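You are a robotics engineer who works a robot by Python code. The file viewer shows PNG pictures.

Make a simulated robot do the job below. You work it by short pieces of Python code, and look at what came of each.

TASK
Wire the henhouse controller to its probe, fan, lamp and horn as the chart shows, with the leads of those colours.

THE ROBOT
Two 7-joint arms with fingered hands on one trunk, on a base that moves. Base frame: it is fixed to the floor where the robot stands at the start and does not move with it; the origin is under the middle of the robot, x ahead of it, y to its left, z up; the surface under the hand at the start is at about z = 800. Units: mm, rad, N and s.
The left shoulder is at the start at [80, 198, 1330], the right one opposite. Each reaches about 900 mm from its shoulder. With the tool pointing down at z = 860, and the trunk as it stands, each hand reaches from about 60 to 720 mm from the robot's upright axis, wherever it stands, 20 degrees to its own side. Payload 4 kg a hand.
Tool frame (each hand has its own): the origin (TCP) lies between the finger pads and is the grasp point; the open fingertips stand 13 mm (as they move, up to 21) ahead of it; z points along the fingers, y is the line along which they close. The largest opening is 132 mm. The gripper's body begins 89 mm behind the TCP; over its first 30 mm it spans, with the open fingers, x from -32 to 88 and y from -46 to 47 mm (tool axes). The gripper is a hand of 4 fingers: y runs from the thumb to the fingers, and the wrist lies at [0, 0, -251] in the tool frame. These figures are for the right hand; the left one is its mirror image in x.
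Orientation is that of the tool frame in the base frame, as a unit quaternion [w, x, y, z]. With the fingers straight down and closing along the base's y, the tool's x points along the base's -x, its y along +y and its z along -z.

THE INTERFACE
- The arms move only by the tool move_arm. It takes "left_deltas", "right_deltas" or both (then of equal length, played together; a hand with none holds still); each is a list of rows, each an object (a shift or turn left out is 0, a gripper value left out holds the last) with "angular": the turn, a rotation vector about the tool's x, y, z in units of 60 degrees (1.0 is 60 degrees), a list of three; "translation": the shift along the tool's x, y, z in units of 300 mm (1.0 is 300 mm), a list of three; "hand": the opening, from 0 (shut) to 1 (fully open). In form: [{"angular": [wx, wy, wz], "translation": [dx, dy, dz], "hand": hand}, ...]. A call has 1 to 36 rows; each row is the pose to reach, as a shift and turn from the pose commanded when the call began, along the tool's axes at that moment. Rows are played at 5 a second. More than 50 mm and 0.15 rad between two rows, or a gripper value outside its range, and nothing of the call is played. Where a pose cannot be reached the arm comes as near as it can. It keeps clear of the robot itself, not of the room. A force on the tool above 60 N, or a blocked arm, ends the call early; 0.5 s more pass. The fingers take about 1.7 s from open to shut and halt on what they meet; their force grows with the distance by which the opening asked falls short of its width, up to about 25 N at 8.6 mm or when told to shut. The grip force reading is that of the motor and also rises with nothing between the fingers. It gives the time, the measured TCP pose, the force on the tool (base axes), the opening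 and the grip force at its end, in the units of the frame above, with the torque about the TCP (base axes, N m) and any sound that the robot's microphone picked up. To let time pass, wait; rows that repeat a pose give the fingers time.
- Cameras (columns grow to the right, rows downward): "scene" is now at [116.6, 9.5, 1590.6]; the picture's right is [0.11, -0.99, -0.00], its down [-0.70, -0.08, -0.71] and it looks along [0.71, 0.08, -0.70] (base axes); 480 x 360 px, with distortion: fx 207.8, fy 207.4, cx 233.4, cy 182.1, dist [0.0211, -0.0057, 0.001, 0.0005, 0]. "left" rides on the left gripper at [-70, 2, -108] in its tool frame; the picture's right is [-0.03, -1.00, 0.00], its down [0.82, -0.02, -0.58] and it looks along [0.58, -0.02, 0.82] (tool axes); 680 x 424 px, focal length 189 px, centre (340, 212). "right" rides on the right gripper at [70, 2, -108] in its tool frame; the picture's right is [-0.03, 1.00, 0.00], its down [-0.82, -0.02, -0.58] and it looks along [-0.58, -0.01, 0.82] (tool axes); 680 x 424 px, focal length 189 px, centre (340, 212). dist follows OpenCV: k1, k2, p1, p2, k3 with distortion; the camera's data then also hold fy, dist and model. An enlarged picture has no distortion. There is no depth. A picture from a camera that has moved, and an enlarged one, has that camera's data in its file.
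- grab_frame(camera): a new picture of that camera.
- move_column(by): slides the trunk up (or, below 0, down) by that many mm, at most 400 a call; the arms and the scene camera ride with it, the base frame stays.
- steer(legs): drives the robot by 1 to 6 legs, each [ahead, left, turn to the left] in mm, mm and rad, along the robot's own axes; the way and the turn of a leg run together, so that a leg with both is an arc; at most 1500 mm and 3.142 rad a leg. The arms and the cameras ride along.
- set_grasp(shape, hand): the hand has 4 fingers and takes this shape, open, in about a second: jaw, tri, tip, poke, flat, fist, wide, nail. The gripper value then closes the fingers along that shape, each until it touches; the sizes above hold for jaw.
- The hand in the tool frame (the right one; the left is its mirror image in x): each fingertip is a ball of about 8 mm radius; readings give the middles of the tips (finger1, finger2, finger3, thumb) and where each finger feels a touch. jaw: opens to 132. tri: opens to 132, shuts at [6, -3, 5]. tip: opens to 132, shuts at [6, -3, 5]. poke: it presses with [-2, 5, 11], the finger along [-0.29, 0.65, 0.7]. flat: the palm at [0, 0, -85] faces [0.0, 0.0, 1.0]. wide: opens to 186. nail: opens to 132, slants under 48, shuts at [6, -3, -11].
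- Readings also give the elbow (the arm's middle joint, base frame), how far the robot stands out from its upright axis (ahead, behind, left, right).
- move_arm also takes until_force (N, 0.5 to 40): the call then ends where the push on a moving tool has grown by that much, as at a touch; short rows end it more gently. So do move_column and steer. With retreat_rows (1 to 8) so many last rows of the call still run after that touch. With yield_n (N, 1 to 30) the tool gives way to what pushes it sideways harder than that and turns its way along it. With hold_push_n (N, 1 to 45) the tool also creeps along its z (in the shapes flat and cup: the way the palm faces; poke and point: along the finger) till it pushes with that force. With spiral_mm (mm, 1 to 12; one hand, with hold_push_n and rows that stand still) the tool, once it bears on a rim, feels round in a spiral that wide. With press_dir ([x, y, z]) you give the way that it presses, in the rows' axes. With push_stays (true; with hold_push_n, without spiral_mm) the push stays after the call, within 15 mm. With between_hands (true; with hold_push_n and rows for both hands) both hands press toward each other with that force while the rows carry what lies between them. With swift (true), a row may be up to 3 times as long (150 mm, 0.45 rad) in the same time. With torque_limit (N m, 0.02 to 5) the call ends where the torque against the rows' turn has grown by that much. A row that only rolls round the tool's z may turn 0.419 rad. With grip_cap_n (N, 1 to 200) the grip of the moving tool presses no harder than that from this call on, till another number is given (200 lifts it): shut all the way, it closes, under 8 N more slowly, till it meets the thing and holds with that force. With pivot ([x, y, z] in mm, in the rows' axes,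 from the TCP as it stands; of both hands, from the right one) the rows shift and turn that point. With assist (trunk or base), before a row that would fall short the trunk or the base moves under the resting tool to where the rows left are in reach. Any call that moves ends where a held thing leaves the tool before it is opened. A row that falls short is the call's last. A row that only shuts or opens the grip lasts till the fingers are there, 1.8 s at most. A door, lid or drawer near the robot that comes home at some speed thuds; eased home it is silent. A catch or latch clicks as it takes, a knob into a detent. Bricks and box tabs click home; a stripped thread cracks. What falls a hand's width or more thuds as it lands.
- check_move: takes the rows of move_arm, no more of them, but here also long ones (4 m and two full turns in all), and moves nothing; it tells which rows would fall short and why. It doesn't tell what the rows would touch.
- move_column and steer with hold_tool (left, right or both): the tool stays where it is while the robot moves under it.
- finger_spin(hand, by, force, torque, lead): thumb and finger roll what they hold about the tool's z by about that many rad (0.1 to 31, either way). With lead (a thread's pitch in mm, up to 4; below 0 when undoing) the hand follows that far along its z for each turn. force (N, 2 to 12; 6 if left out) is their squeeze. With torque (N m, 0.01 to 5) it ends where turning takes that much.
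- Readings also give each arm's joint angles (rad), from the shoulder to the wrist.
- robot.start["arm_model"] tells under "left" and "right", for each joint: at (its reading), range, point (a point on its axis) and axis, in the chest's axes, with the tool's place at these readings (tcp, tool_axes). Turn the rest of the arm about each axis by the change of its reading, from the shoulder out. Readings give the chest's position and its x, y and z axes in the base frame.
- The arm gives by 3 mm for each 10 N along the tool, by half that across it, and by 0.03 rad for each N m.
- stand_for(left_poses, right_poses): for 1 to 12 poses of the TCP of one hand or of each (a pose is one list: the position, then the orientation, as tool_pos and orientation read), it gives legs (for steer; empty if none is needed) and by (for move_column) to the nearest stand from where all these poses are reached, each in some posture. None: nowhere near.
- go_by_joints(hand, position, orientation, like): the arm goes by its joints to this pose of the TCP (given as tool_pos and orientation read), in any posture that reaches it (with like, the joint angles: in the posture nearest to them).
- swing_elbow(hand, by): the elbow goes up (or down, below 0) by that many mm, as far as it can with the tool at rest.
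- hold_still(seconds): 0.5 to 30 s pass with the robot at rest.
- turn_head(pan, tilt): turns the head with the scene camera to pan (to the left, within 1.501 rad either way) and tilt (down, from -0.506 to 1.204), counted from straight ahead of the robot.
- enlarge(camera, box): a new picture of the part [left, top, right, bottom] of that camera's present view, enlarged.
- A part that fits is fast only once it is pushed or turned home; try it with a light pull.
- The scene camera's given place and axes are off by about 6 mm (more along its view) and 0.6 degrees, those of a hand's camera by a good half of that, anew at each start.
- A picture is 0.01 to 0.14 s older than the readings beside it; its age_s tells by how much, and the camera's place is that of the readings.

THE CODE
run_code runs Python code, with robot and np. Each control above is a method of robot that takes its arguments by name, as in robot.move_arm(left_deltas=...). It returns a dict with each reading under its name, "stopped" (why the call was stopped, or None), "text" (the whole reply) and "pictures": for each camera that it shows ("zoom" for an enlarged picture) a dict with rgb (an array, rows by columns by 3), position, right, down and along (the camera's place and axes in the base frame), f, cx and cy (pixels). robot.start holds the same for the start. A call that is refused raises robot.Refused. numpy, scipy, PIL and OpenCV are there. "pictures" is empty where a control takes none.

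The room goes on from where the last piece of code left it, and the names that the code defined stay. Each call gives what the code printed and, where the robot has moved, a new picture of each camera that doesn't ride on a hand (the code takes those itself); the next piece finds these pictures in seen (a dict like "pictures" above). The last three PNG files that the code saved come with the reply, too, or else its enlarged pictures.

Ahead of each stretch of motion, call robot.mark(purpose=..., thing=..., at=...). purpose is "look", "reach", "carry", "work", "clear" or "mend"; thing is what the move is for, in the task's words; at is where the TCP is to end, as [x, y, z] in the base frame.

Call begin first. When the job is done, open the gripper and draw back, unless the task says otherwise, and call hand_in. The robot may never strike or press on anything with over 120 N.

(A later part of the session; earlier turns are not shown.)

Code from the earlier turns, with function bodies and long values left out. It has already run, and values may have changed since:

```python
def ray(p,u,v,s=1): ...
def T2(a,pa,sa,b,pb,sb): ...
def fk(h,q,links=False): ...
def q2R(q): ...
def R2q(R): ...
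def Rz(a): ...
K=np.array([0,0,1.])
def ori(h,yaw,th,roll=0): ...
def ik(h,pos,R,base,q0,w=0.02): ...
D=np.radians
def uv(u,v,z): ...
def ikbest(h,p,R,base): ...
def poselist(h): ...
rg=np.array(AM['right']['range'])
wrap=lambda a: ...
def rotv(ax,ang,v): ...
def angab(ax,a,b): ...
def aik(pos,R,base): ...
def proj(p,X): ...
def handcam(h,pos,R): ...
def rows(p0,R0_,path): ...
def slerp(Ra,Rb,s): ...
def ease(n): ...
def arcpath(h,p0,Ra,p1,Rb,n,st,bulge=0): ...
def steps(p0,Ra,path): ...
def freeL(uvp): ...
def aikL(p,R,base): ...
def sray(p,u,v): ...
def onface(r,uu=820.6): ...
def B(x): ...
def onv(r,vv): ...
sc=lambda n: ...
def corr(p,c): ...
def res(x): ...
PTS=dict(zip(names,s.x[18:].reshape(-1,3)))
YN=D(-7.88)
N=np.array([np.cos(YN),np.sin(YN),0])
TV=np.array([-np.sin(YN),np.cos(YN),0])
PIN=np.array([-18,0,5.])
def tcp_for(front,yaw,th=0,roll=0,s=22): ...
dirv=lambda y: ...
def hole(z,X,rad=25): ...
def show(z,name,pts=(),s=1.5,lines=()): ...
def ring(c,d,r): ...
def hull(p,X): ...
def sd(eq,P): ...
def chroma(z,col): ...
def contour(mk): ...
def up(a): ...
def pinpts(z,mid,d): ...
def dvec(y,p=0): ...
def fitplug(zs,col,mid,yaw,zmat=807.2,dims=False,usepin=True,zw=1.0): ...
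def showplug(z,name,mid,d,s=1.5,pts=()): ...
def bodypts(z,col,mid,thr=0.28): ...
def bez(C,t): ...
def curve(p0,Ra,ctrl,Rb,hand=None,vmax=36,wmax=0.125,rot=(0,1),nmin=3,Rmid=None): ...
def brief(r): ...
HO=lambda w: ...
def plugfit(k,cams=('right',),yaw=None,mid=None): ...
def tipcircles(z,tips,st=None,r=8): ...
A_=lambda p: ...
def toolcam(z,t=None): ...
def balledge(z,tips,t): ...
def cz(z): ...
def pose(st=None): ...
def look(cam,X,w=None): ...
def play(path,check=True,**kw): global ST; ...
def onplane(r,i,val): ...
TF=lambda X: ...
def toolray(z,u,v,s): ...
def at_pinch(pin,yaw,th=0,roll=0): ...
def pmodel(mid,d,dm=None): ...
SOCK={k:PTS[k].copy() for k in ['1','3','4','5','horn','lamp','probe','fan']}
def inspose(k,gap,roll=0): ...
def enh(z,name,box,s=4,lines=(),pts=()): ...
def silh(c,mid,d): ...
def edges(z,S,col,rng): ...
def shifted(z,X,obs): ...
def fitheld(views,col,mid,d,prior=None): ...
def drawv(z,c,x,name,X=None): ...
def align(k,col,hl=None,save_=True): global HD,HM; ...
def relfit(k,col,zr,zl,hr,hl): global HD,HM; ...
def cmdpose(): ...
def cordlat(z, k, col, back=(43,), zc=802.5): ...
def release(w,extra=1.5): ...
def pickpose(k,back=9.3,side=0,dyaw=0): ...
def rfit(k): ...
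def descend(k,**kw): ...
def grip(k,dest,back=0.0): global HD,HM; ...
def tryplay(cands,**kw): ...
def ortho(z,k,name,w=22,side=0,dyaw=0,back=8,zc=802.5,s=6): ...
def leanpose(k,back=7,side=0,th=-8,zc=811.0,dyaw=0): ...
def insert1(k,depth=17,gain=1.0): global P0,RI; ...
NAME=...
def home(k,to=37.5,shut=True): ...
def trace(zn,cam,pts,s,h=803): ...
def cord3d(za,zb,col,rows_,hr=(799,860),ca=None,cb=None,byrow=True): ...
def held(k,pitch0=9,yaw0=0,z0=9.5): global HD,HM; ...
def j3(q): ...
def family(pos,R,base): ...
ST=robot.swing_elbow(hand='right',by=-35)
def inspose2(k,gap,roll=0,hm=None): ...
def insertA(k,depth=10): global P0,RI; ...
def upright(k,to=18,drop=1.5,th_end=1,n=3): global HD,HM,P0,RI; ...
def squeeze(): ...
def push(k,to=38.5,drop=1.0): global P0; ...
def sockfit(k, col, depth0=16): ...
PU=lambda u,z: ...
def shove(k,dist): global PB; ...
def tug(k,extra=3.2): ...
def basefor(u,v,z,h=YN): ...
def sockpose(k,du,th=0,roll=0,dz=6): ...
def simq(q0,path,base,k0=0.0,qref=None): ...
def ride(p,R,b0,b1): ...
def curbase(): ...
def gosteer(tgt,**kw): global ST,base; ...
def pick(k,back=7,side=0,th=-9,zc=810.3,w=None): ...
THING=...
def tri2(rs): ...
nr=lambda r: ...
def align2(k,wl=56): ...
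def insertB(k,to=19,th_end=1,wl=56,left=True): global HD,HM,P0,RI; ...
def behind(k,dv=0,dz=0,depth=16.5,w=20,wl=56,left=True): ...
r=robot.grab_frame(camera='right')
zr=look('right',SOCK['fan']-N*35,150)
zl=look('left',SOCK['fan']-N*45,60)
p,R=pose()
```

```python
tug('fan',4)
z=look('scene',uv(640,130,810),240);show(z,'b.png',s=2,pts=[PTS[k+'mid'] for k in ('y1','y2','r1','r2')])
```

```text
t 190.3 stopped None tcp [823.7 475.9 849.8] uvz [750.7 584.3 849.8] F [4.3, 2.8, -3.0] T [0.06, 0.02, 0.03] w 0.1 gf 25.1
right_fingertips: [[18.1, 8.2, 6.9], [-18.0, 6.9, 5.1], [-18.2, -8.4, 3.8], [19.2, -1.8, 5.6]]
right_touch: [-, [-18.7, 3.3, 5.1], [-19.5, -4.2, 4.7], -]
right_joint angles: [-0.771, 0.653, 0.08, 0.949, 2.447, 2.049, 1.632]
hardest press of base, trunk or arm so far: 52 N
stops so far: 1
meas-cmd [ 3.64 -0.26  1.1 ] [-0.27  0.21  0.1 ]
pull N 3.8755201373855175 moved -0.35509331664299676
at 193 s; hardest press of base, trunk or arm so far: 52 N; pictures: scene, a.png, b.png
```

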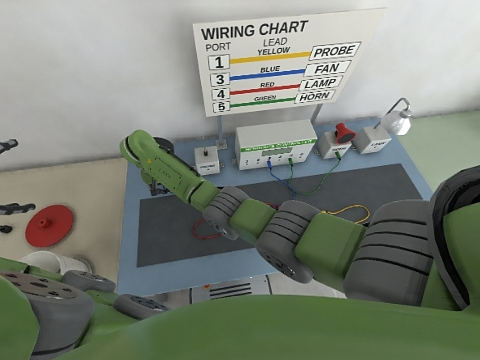

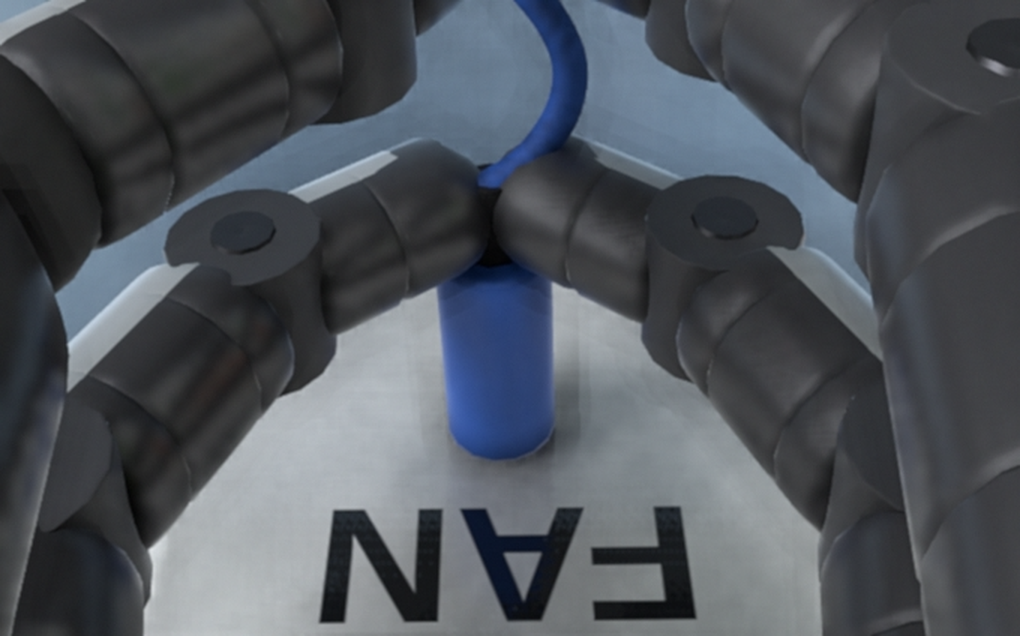

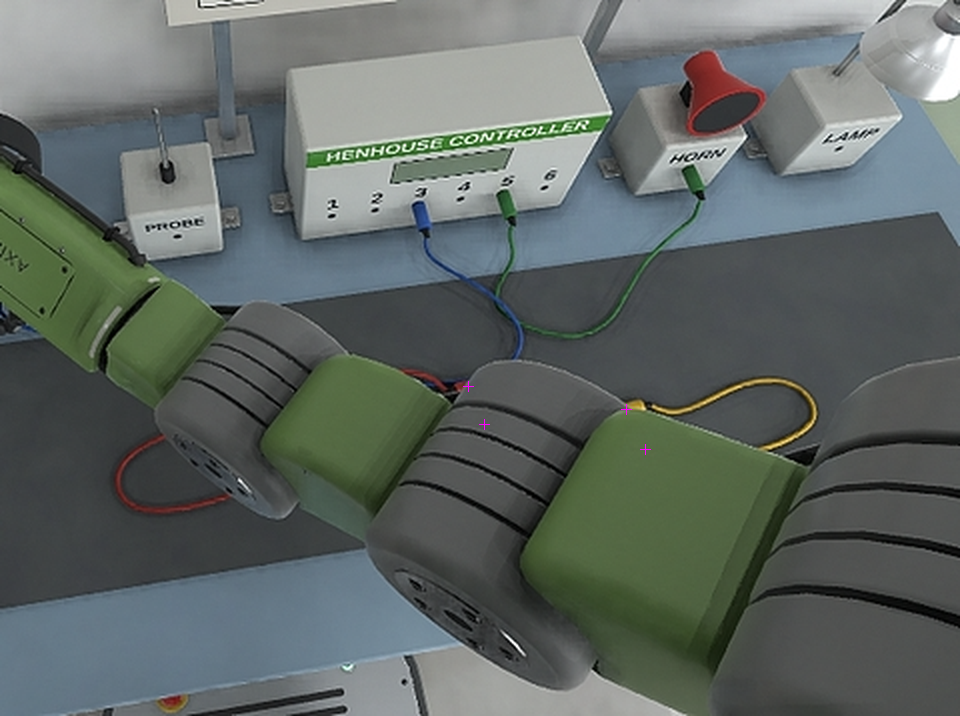

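```python
base=curbase();S2=basefor(212,268,base[3],YN)
pb,Rb=leanpose('y2',th=-9);ph,Rh=ride(pb+K*38,Rb,S2,base)
p,R=pose();W_=HO(24)
path=[(p+N*3,R,W_)]+curve(p+N*3,R,[p-N*10+K*75,p-N*70+K*60-TV*120,ph+K*60+TV*120,ph+K*30,ph],Rh,hand=W_,vmax=40,rot=(0.12,.95))
Q=simq(ST['right_joint angles'],path,base)
for (a,Rr,_),q in zip(path,Q): print(B(a),B(a+Rr@PIN),q,j3(q)[0],np.minimum(q-rg[:,0],rg[:,1]-q).min().round(2))
print(j3(simq(Q[-1],[(ph-K*38,Rh,0)],base)[-1]))
```

```text
[750.  584.1 848.7] [768.1 584.5 844. ] [-0.77  0.65  0.08  0.95  2.44  2.04  1.63] [ 152. -127. -133.] 0.42
[744.9 580.2 867.5] [763.  580.6 862.8] [-0.77  0.6   0.13  1.01  2.38  2.16  1.57] [ 147. -131. -138.] 0.48
[735.1 564.5 884.4] [753.1 565.1 879.7] [-0.77  0.51  0.22  1.11  2.29  2.3   1.46] [ 138. -141. -147.] 0.56
[723.3 539.3 895.3] [741.2 541.4 890.4] [-0.75  0.39  0.32  1.2   2.18  2.45  1.24] [ 126. -154. -155.] 0.41
[711.4 508.8 901.7] [729.  512.8 896.7] [-0.72  0.26  0.43  1.27  2.07  2.59  1.  ] [ 111. -169. -162.] 0.27
[700.  475.  905.4] [716.9 480.9 900.2] [-0.68  0.11  0.57  1.31  1.98  2.7   0.75] [  94. -186. -167.] 0.16
[689.1 438.7 907.2] [705.1 446.5 901.8] [-0.63 -0.04  0.71  1.33  1.9   2.77  0.51] [  74. -201. -168.] 0.09
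[678.9 400.7 907.7] [693.7 410.5 902. ] [-0.57 -0.19  0.85  1.35  1.87  2.79  0.3 ] [  52. -215. -165.] 0.07
[669.6 362.  907. ] [683.  373.5 901. ] [-0.5  -0.33  0.96  1.37  1.87  2.78  0.1 ] [  31. -224. -159.] 0.08
[661.2 323.3 905.3] [672.9 336.5 899. ] [-0.42 -0.45  1.04  1.4   1.89  2.74 -0.08] [  12. -228. -151.] 0.12
[654.  285.7 902.7] [663.8 300.2 896.2] [-0.34 -0.55  1.09  1.43  1.92  2.68 -0.25] [  -5. -227. -143.] 0.18
[648.  250.  899.2] [655.8 265.6 892.4] [-0.24 -0.63  1.11  1.46  1.95  2.62 -0.42] [ -17. -222. -135.] 0.25
[643.2 217.  894.9] [648.9 233.3 887.9] [-0.15 -0.69  1.13  1.48  2.    2.54 -0.58] [ -26. -214. -130.] 0.32
[639.5 187.6 889.7] [643.3 204.3 882.5] [-0.06 -0.72  1.13  1.5   2.04  2.47 -0.73] [ -32. -204. -126.] 0.39
[636.9 162.4 883.7] [638.9 179.4 876.3] [ 0.02 -0.74  1.12  1.5   2.09  2.4  -0.86] [ -34. -196. -124.] 0.41
[635.3 142.2 876.8] [635.6 159.3 869.2] [ 0.08 -0.75  1.11  1.5   2.13  2.33 -0.97] [ -35. -188. -123.] 0.41
[634.5 127.8 869. ] [633.4 144.8 861.3] [ 0.13 -0.74  1.09  1.49  2.16  2.27 -1.06] [ -34. -183. -123.] 0.41
[634.2 119.6 856.8] [632.5 136.5 849. ] [ 0.16 -0.73  1.06  1.49  2.2   2.21 -1.08] [ -32. -180. -125.] 0.42
(array([ -24., -181., -131.]), array([  54., -193., -284.]), array([ 357., -241., -272.]))
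at 193 s; hardest press of base, trunk or arm so far: 52 N; pictures: none, as the robot has not moved
```

```python
path=[(p+N*3,R,W_)]+curve(p+N*3,R,[p-N*10+K*70,p-N*70+K*50-TV*120,ph+K*45+TV*120,ph+K*25,ph],Rh,hand=W_,vmax=40,rot=(0.12,.95),Rmid=ori('right',YN+D(48),0))
Q=simq(ST['right_joint angles'],path,base);print(len(path),np.minimum(Q-rg[:,0],rg[:,1]-Q).min(),j3(Q[-1])[0])
robot.mark(purpose='clear',thing=NAME['fan'],at=ph.tolist())
play(path)
robot.mark(purpose='reach',thing=THING['y2'],at=(pb+K*38).tolist())
gosteer(S2)
z=rfit('y2');ortho(z,'y2','b.png',w=24,back=7)
z=look('scene',uv(640,230,810),200);show(z,'c.png',s=2,pts=[PTS[k+'mid'] for k in ('y1','y2','r1','r2')])
```

```text
18 0.1539843442070028 [ -27. -181. -129.]
t 198.4 stopped None tcp [646.4  32.2 856.2] uvz [635.9 120.5 856.2] F [-0.5, -0.5, -0.5] T [0.03, 0.0, 0.01] w 24.0 gf 0.0
right_fingertips: [[17.7, 19.7, 5.8], [-18.6, 19.1, 6.3], [-17.4, -19.7, 5.5], [18.9, -20.3, 4.7]]
right_joint angles: [0.14, -0.646, 0.941, 1.552, 2.157, 2.285, -1.112]
hardest press of base, trunk or arm so far: 52 N
stops so far: 1
meas-cmd [ 1.75  0.65 -0.55] [-0.58 -0.31  0.1 ]
t 201.1 stopped None tcp [567.1 -86.6 856.3] uvz [573.6  -8.  856.3] F [-0.6, -0.9, 0.2] T [0.02, 0.0, -0.01] w 24.0 gf 0.0
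right_fingertips: [[17.7, 19.7, 5.8], [-18.6, 19.1, 6.3], [-17.4, -19.7, 5.5], [18.9, -20.3, 4.7]]
right_joint angles: [0.14, -0.641, 0.934, 1.574, 2.131, 2.32, -1.136]
hardest press of base, trunk or arm so far: 52 N
stops so far: 1
base [ 210.2  268.2 1336.9] -0.13954950828869636 cmd [574.   -7.9 857.2] ridden [573.3  -9.7 853.3] rot [-0.33 -0.23  0.11]
y2 [565.15 -61.77 805.7 ] moved [-1.51  4.78 -1.7 ] yaw 88.42536672930022
cord [(32, [7.0]), (38, [10.0]), (45, []), (52, [])]
at 201 s; hardest press of base, trunk or arm so far: 52 N; pictures: scene, a.png, b.png, c.png
```

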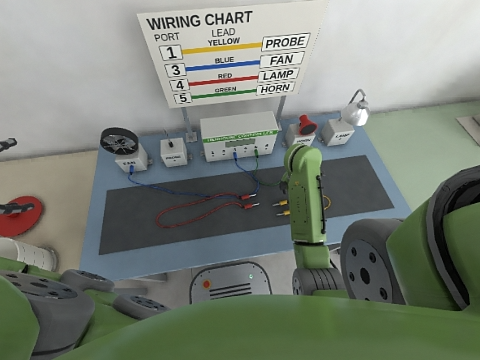

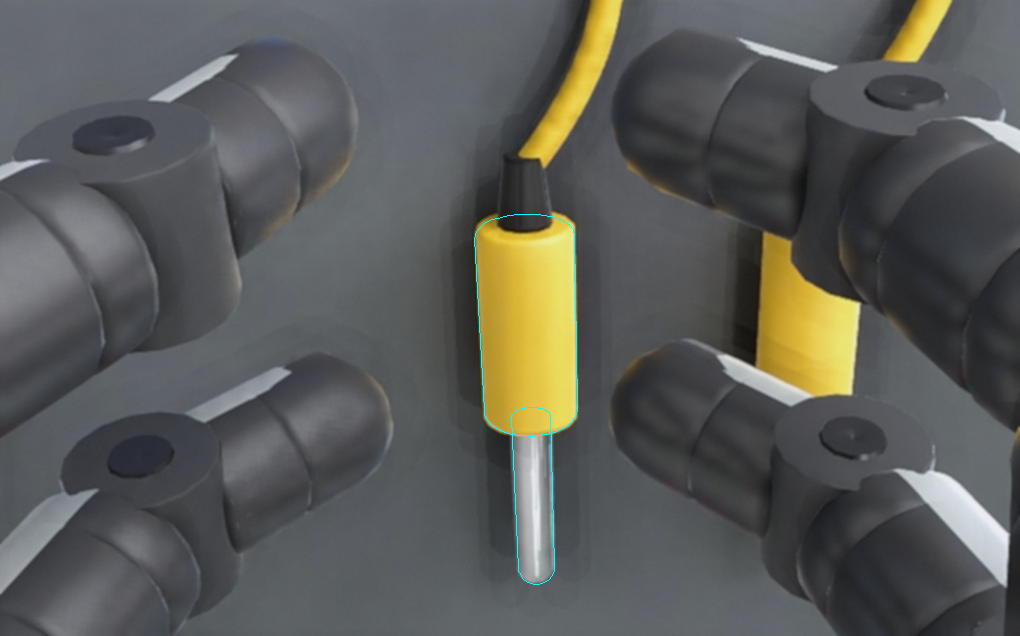

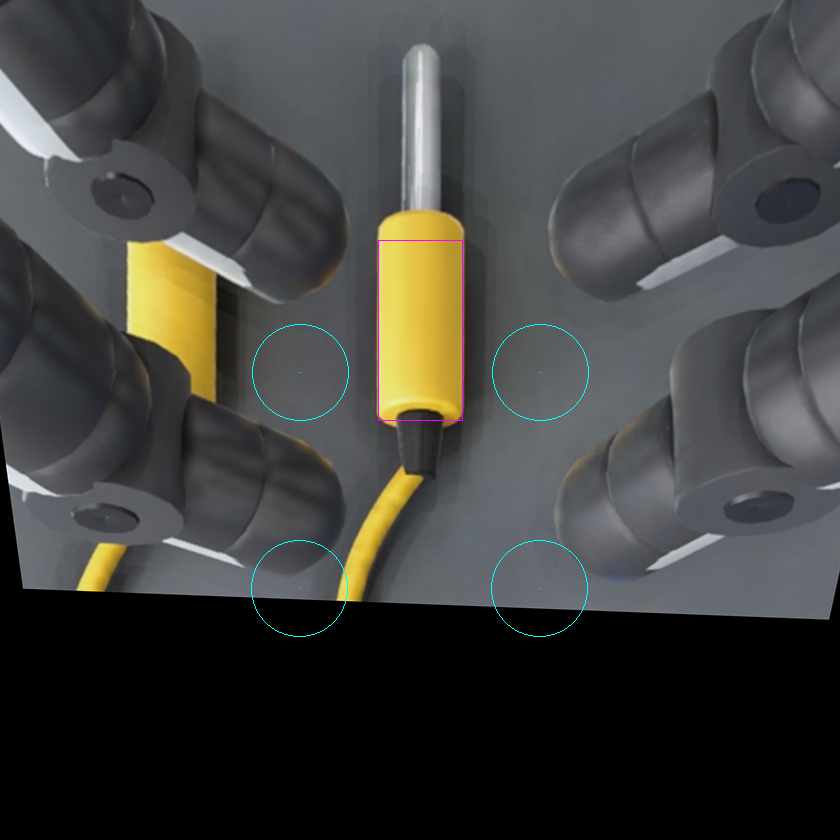

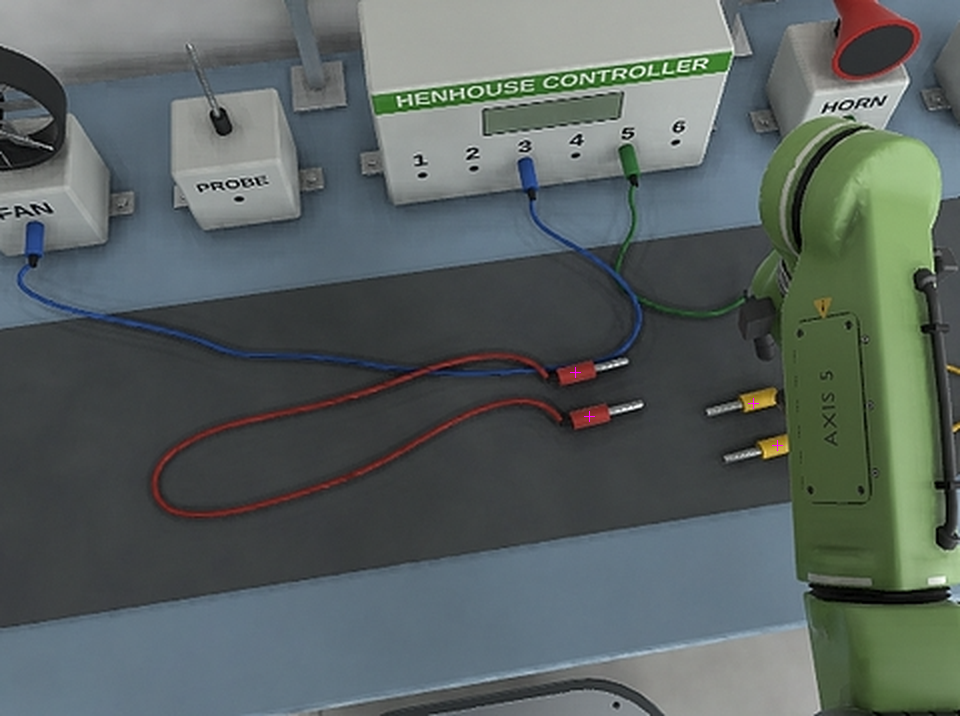

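```python
pick('y2',zc=811.6);z=held('y2')
```

```text
t 202.3 stopped None tcp [565.5 -87.6 820.8] uvz [572.2  -9.2 820.8] F [-0.6, -0.3, -0.4] T [0.01, -0.01, 0.01] w 24.0 gf 0.0
right_fingertips: [[17.7, 19.7, 5.8], [-18.6, 19.1, 6.3], [-17.4, -19.7, 5.5], [18.9, -20.3, 4.7]]
right_joint angles: [0.143, -0.6, 0.813, 1.567, 2.227, 2.173, -1.038]
hardest press of base, trunk or arm so far: 52 N
stops so far: 1
meas-cmd [ 1.01 -1.84  1.45] [-0.47  0.01  0.34]
t 203.8 stopped None tcp [565.2 -87.4 820.9] uvz [571.8  -9.1 820.9] F [0.3, -0.1, -0.1] T [0.02, 0.01, -0.01] w 8.3 gf 8.1
right_mean force: [0.08, 0.05, 0.26]
right_fingertips: [[17.9, 5.4, 2.4], [-18.7, 11.4, 5.2], [-17.7, -11.8, 4.9], [19.5, -6.9, 2.4]]
right_touch: [-, [-18.2, 6.5, 7.1], [-18.5, -5.6, 5.6], -]
right_joint angles: [0.143, -0.6, 0.813, 1.567, 2.227, 2.173, -1.038]
hardest press of base, trunk or arm so far: 52 N
stops so far: 1
meas-cmd [ 0.71 -1.64  1.55] [-0.47  0.01  0.26]
fit med 0.49 [180]
held [-23.46   0.48   7.6 ] rel yaw 0.1 pitch 6.8 tip px [  4.88 236.71]
at 204 s; hardest press of base, trunk or arm so far: 52 N; pictures: scene, a.png
```

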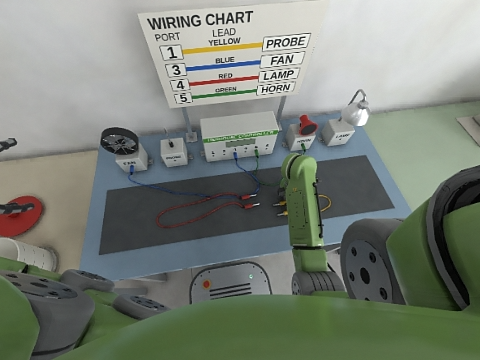

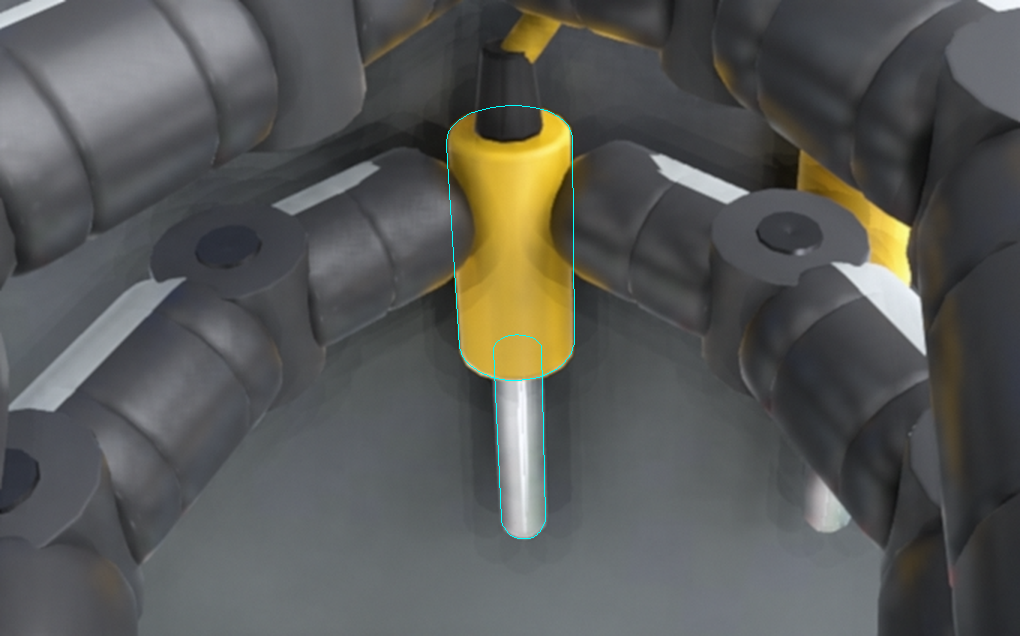

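```python
def scenesock(k,dv=2.0):
    z=look('scene',SOCK[k],80);h=hole(z,SOCK[k]-TV*4,22);o,d=nr(ray(cz(z),*h));X=o+d*(845-o[2])/d[2];print(k,'scene',B(X),'old',B(SOCK[k]));return X
X1=scenesock('1');Xp=scenesock('probe');X4=scenesock('4')
SOCK['1']=uv(803.6,X1@TV+2,843.4);SOCK['probe']=uv(803.6,Xp@TV+2,843.4);SOCK['4']=uv(803.6,X4@TV+2,843.4)
HM=np.array([-23.6,0.3,8.8]);HD=np.array([-np.cos(D(8.3)),0,-np.sin(D(8.3))])
pT,RT=inspose2('1',12);p,R=pose()
path=[(p+K*4,R,None)]+curve(p+K*4,R,[p+K*75+N*10,uv(660,60,895),uv(700,200,895),pT-N*22+K*25-TV*5,pT],RT,vmax=32,rot=(0.2,0.9))
Q=simq(ST['right_joint angles'],path,base)
for (a,Rr,_),q in zip(path,Q): print(B(a),B(a+Rr@(HM+HD*44.8)),j3(q)[0],np.minimum(q-rg[:,0],rg[:,1]-q).min().round(2))
```

```text
1 scene [804.1 255.8 845. ] old [803.5 262.3 843. ]
probe scene [804.3 413.2 845. ] old [803.8 421.  843. ]
4 scene [804. 121. 845.] old [803.8 126.1 843. ]
[570.9  -7.6 823.4] [563.3  58.7 810.4] [ -16. -184. -138.] 0.55
[574.9  -5.9 839.3] [567.3  60.4 826.3] [ -17. -185. -137.] 0.54
[584.4   1.5 856.1] [576.8  67.7 843.1] [ -16. -188. -138.] 0.55
[598.5  16.  869.6] [590.9  82.3 856.6] [ -12. -193. -141.] 0.48
[614.2  35.8 878.6] [612.5 102.5 865.7] [  -4. -199. -146.] 0.4
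[627.7  55.6 883.7] [634.  122.1 870.8] [   7. -203. -151.] 0.32
[639.7  75.5 886.7] [654.3 140.6 873.9] [  18. -205. -156.] 0.26
[650.6  95.4 888.4] [673.7 158.  875.7] [  31. -206. -160.] 0.2
[660.4 115.2 889.1] [691.9 174.1 876.5] [  43. -205. -164.] 0.16
[669.3 134.7 889.1] [708.7 188.7 876.5] [  57. -203. -166.] 0.11
[677.3 153.6 888.4] [723.8 201.6 875.9] [  70. -200. -167.] 0.08
[684.4 171.7 887.1] [737.  212.9 874.6] [  83. -196. -168.] 0.06
[690.8 188.7 885.2] [748.4 222.6 872.9] [  95. -192. -167.] 0.04
[696.4 204.3 882.8] [757.8 230.7 870.6] [ 107. -188. -165.] 0.05
[701.4 218.4 879.9] [765.5 237.4 867.7] [ 119. -183. -162.] 0.07
[706.  230.8 876.4] [771.8 242.8 864.2] [ 129. -179. -159.] 0.1
[710.4 241.4 872.2] [777.1 247.  860. ] [ 137. -175. -156.] 0.16
[715.3 250.3 866.7] [782.2 250.6 854.6] [ 145. -172. -152.] 0.23
[724.7 257.5 855.5] [791.6 257.8 843.4] [ 154. -168. -147.] 0.34
at 204 s; hardest press of base, trunk or arm so far: 52 N; pictures: 581_zoom.png, 583_zoom.png, 585_zoom.png
```

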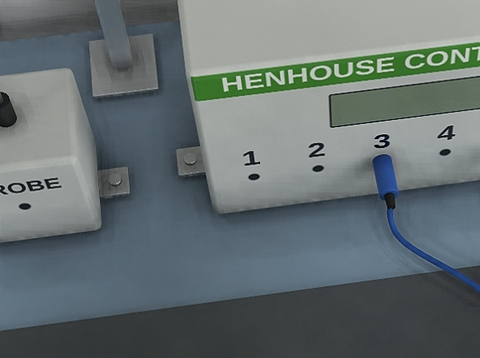

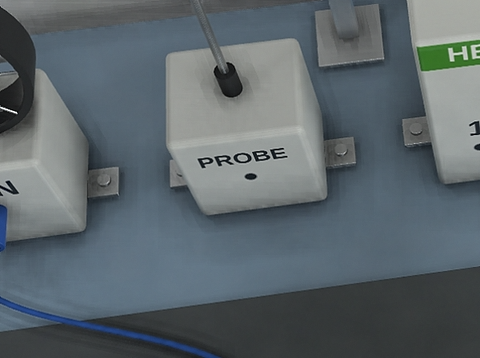

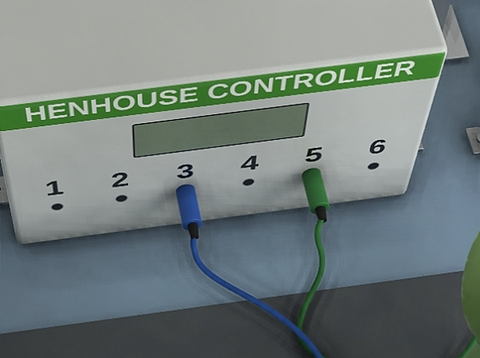

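```python
path=[(p+K*4,R,None)]+curve(p+K*4,R,[p+K*68+N*10,uv(655,60,880),uv(695,200,880),pT-N*22+K*18-TV*5,pT],RT,vmax=30,rot=(0.2,0.9),Rmid=ori('right',YN+D(48),D(-3)))
Q=simq(ST['right_joint angles'],path,base);print(len(path),np.minimum(Q-rg[:,0],rg[:,1]-Q).min())
robot.mark(purpose='carry',thing=NAME['1'],at=pT.tolist())
play(path)
z=held('y2');zr,zl,hr,hl=align2('1',56)
z=look('scene',uv(640,130,810),200);show(z,'c.png',s=2,pts=[PTS[k+'mid'] for k in ('y1','r1','r2')])
```

```text
20 0.1977327584529771
t 208.9 stopped None tcp [754.6 155.2 854.9] uvz [726.2 257.2 854.9] F [0.5, 0.4, -0.1] T [-0.01, -0.02, -0.03] w 8.4 gf 8.2
right_fingertips: [[17.9, 5.4, 2.4], [-18.7, 11.4, 5.2], [-17.7, -11.8, 4.9], [19.5, -6.9, 2.4]]
right_touch: [-, [-19.4, 7.1, 7.1], [-19.6, -6.1, 5.9], -]
right_joint angles: [-0.374, 0.442, 0.209, 1.145, 2.215, 2.506, 0.976]
hardest press of base, trunk or arm so far: 52 N
stops so far: 1
meas-cmd [ 1.42 -0.54 -0.61] [-0.21  0.45  0.15]
fit med 0.49 [183]
held [-24.48   0.43   9.26] rel yaw 0.7 pitch 7.3 tip px [  7.17 234.64]
holes x1.5 [526.61 459.89] [631.17 247.84]
at 209 s; hardest press of base, trunk or arm so far: 52 N; pictures: scene, a.png, b.png, c.png
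```

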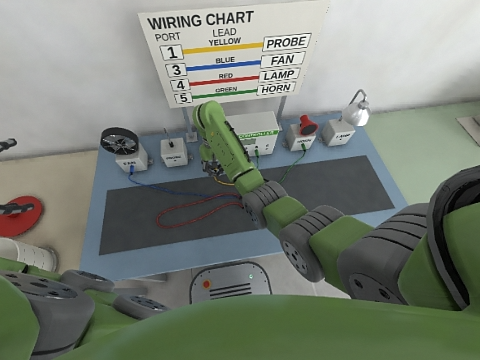

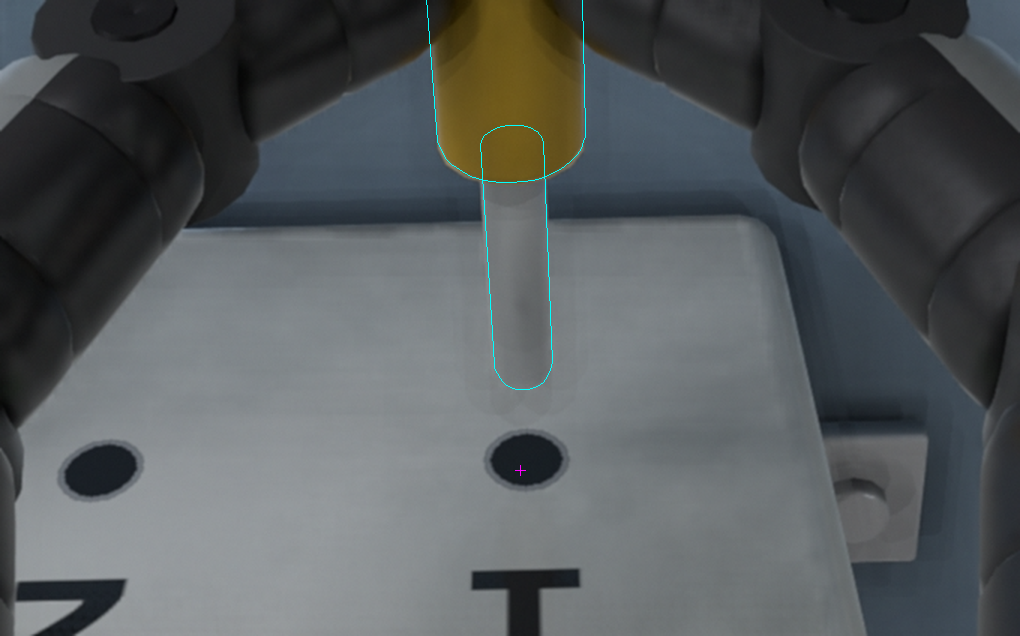

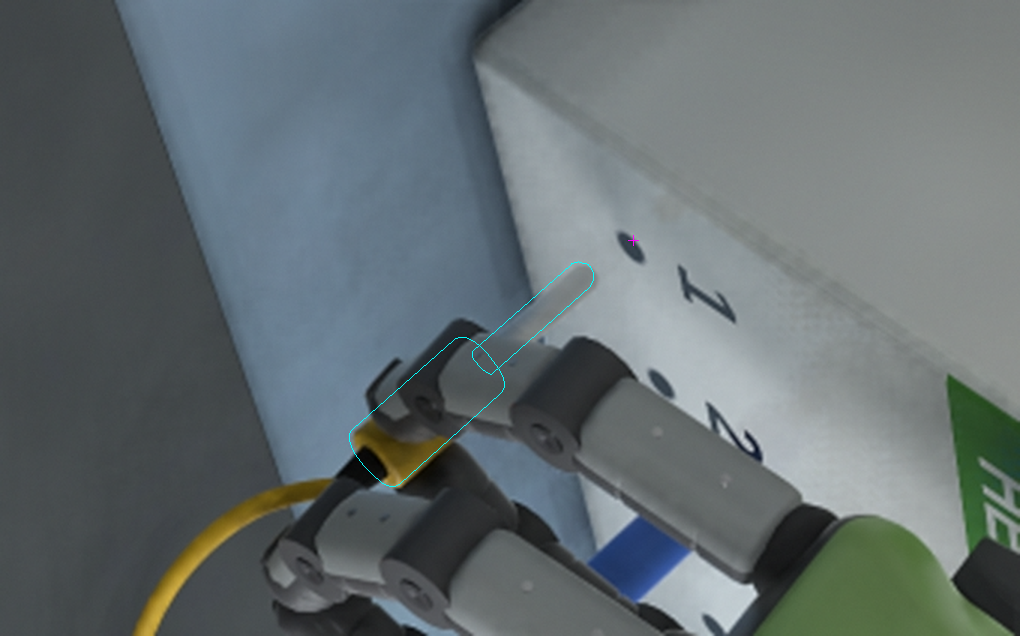

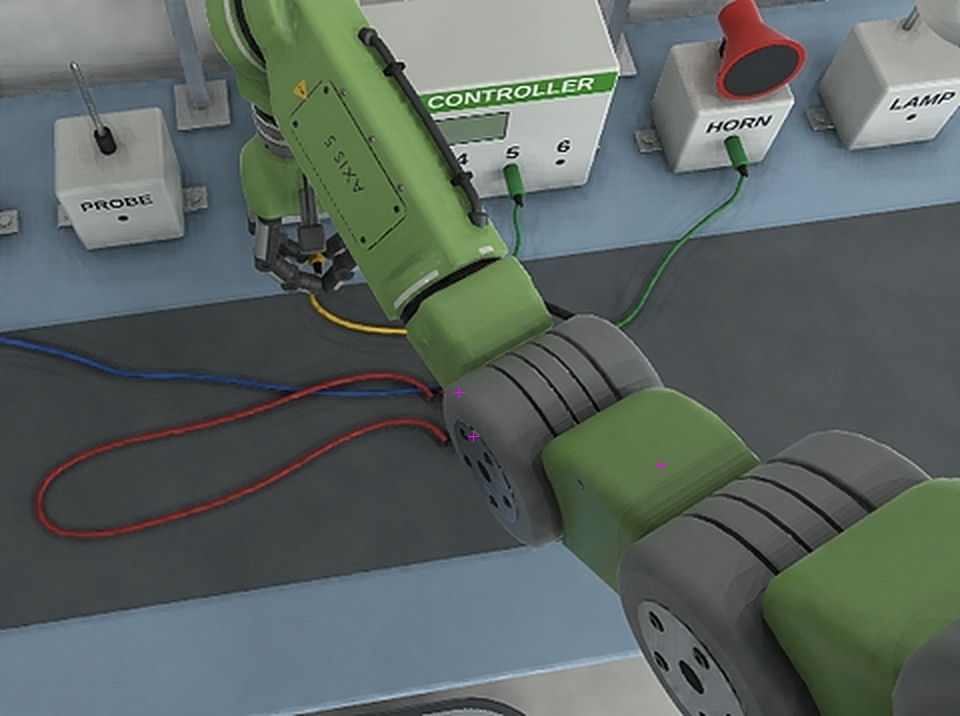

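```python
hm0,hd0=HM.copy(),HD.copy()
x=relfit('1','y',zr,zl,hr,hl);print(hm0,hd0,HM,HD)
```

```text
fit med 0.49 [191, 64]
socket [803.6 258.5 841.9] tip-socket [-9.4 -0.1 -1.9] yaw err 0.8 pitch -1.0 mid tool [-26.53   0.31  11.04]
[-24.48   0.43   9.26] [-0.99  0.01 -0.13] [-26.53   0.31  11.04] [-0.99  0.01 -0.13]
at 209 s; hardest press of base, trunk or arm so far: 52 N; pictures: a.png, b.png
```

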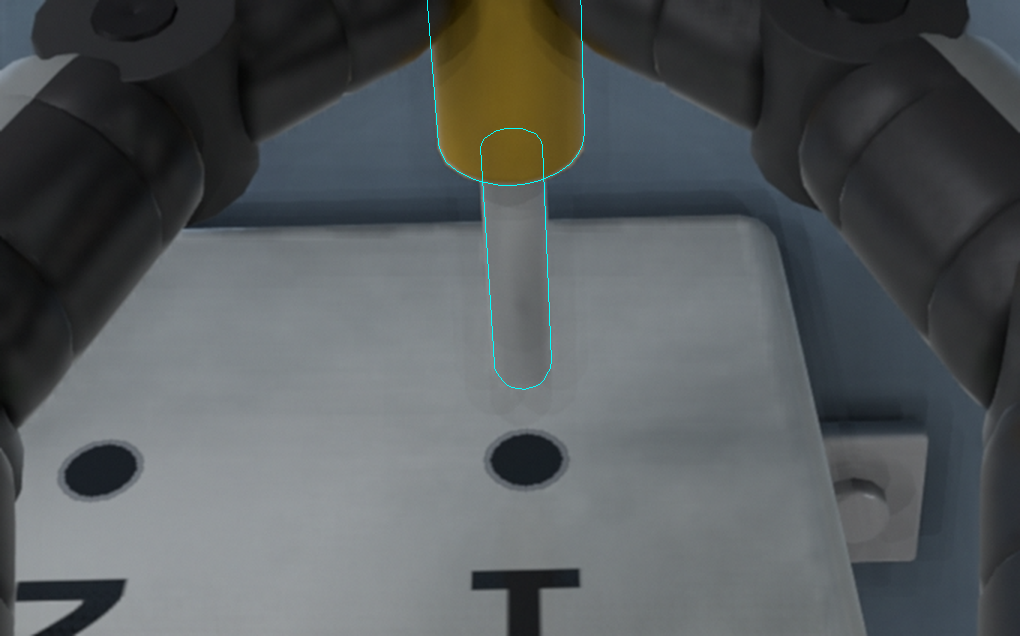

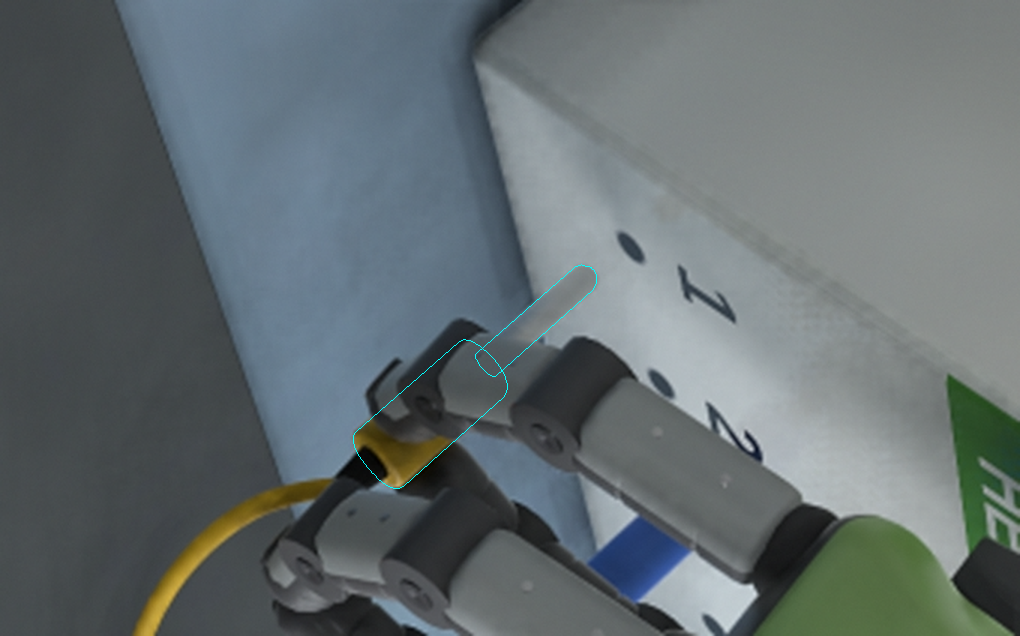

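```python
p,R=pose();SOCK['1']=SOCK['1']+R@(hm0-HM);HM=hm0.copy();print(B(SOCK['1']))
insertB('1',to=18)
```

```text
[801.8 258.6 843.9]
t 211.0 stopped None tcp [779.4 152.6 853.8] uvz [751.1 258.  853.8] F [-3.0, 1.3, -1.3] T [0.0, 0.06, 0.0] w 8.4 gf 8.5
right_fingertips: [[17.9, 5.4, 2.4], [-18.7, 11.4, 5.2], [-17.7, -11.8, 4.9], [19.5, -6.9, 2.4]]
right_touch: [-, [-19.4, 7.4, 6.5], [-17.3, -6.2, 5.9], -]
right_joint angles: [-0.387, 0.412, 0.173, 1.246, 2.306, 2.292, 1.14]
hardest press of base, trunk or arm so far: 52 N
stops so far: 1
meas-cmd [-0.   -0.51  0.12] [-0.15  0.44  0.29]
at 211 s; hardest press of base, trunk or arm so far: 52 N; pictures: scene, a.png, b.png
```

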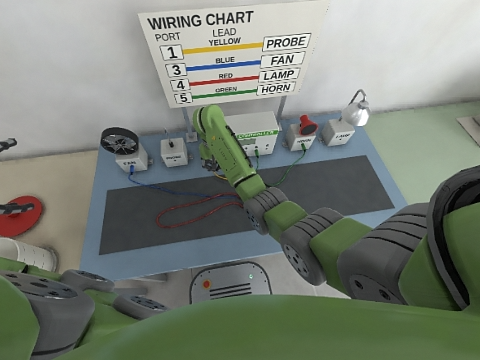

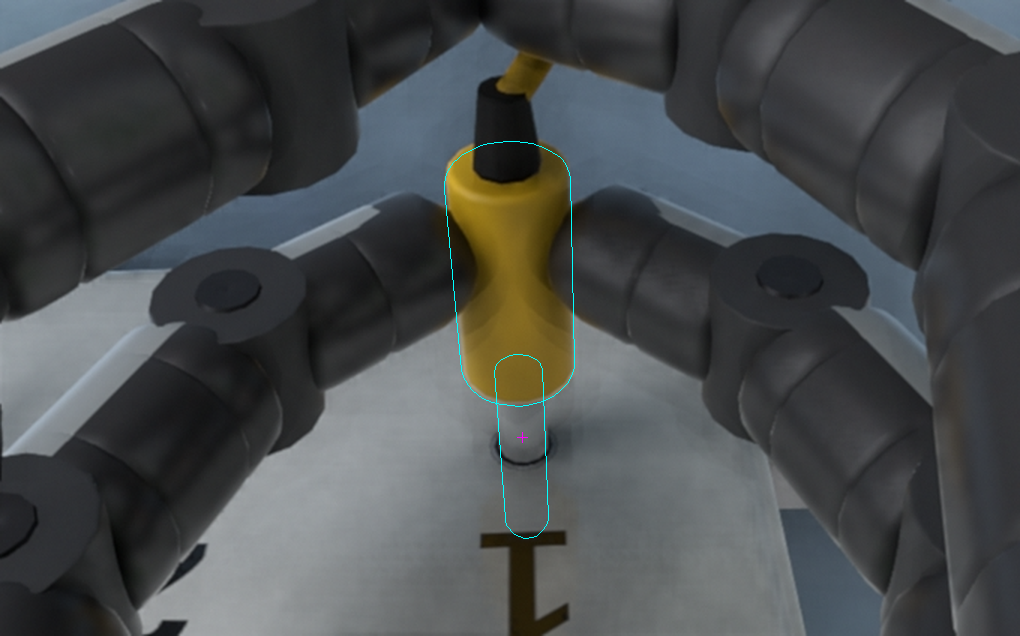

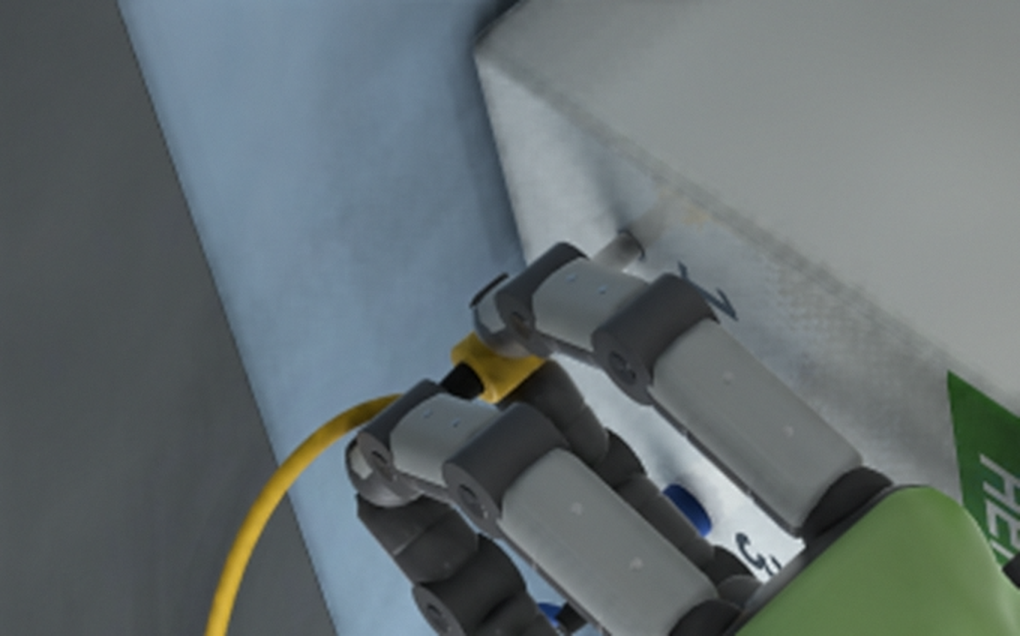

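```python
def behind(k,dv=0,dz=0,depth=16.5,w=25,wl=56,left=True):
    p,R=pose()
    pin=SOCK[k]-N*(60-depth+8.5)+K*(.7+dz)+TV*dv;pe=pin-R@PIN
    play([(p,R,HO(w)),(p+(pe-p)*.3,R,HO(w)),(p+(pe-p)*.72,R,HO(w)),(pe,R,HO(w))],check=False)
    zr=look('right',SOCK[k]-N*35,150);mid=SOCK[k]+N*(depth-44.8);showplug(zr,'a.png',mid,N,pts=[SOCK[k],pin])
    if left: zl=look('left',SOCK[k]-N*30,wl);show(zl,'b.png')
behind('1')
```

```text
t 212.9 stopped None tcp [762.6 155.1 847.6] uvz [734.1 258.2 847.6] F [-0.2, -0.3, -0.7] T [-0.02, -0.01, -0.02] w 26.1 gf 0.1
right_fingertips: [[17.9, 20.2, 5.2], [-18.4, 20.6, 5.3], [-18.8, -20.5, 5.6], [18.2, -21.1, 5.3]]
right_joint angles: [-0.401, 0.342, 0.194, 1.312, 2.286, 2.32, 1.136]
hardest press of base, trunk or arm so far: 52 N
stops so far: 1
meas-cmd [ 2.28 -1.01 -1.73] [-0.17  0.21  0.29]
at 213 s; hardest press of base, trunk or arm so far: 52 N; pictures: scene, a.png, b.png
```

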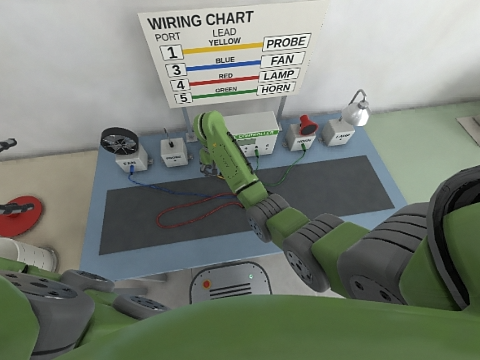

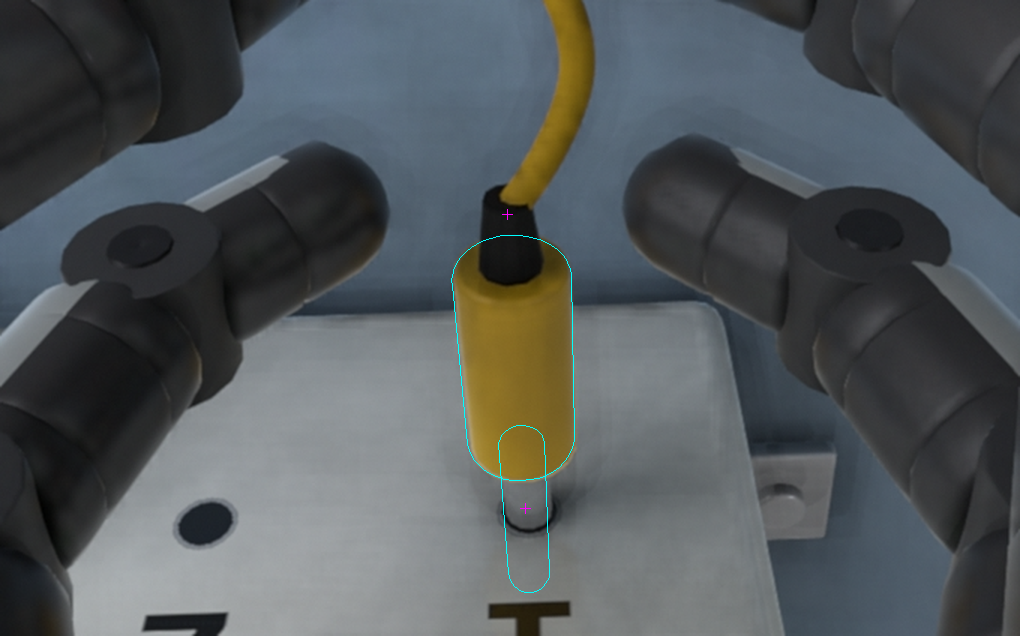

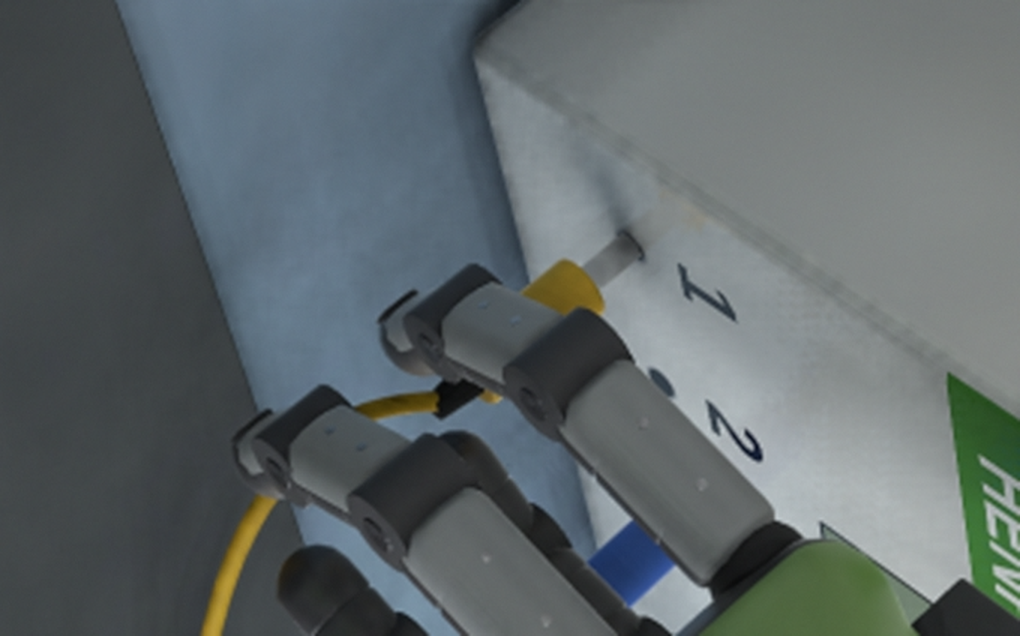

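```python
p,R=pose();play([(p+K*2.3,R,HO(12)),(p+K*2.3,R,0.0)],check=False)
shove('1',23.5)
```

```text
t 214.6 stopped None tcp [761.4 156.  850.1] uvz [732.8 258.9 850.1] F [-0.2, 1.3, 1.3] T [0.05, -0.05, 0.01] w 0.0 gf 2.9
right_fingertips: [[17.6, 7.9, 6.5], [-17.9, 9.0, 6.5], [-18.1, -11.3, 5.1], [18.9, -4.2, 6.9]]
right_touch: [-, [-20.4, 0.8, 8.8], [-19.3, -5.6, 7.9], -]
right_joint angles: [-0.403, 0.34, 0.199, 1.314, 2.279, 2.33, 1.129]
hardest press of base, trunk or arm so far: 52 N
stops so far: 1
meas-cmd [ 1.08 -0.11 -1.53] [-0.16  0.32  0.4 ]
t 216.6 stopped stopped in row 6 (right hand): the force on the tool changed by as much as was asked; the commanded pose now lies on the row's line, as far along as the tool got tcp [770.2 155.2 851.1] uvz [741.6 259.3 851.1] F [-0.9, -0.8, 3.7] T [-0.02, -0.06, -0.02] w 0.0 gf 24.9
right_fingertips: [[18.5, 7.6, 6.2], [-17.9, 7.8, 6.4], [-17.2, -7.0, 4.1], [18.8, -2.7, 5.2]]
right_touch: [-, [-18.5, 1.6, 7.5], [-18.9, -3.9, 6.4], -]
right_joint angles: [-0.394, 0.384, 0.183, 1.265, 2.295, 2.311, 1.14]
hardest press of base, trunk or arm so far: 52 N
stops so far: 1
stopped in row 6 (right hand): the force on the tool changed by as much as was asked; the commanded pose now lies on the row's line, as far along as the tool got
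meas-cmd [-13.4    2.31  -0.53] [-0.1   1.01  0.74]
moved 9.908186315900629 cmd 9.966795255862166
at 220 s; hardest press of base, trunk or arm so far: 52 N; pictures: scene, a.png, b.png
```

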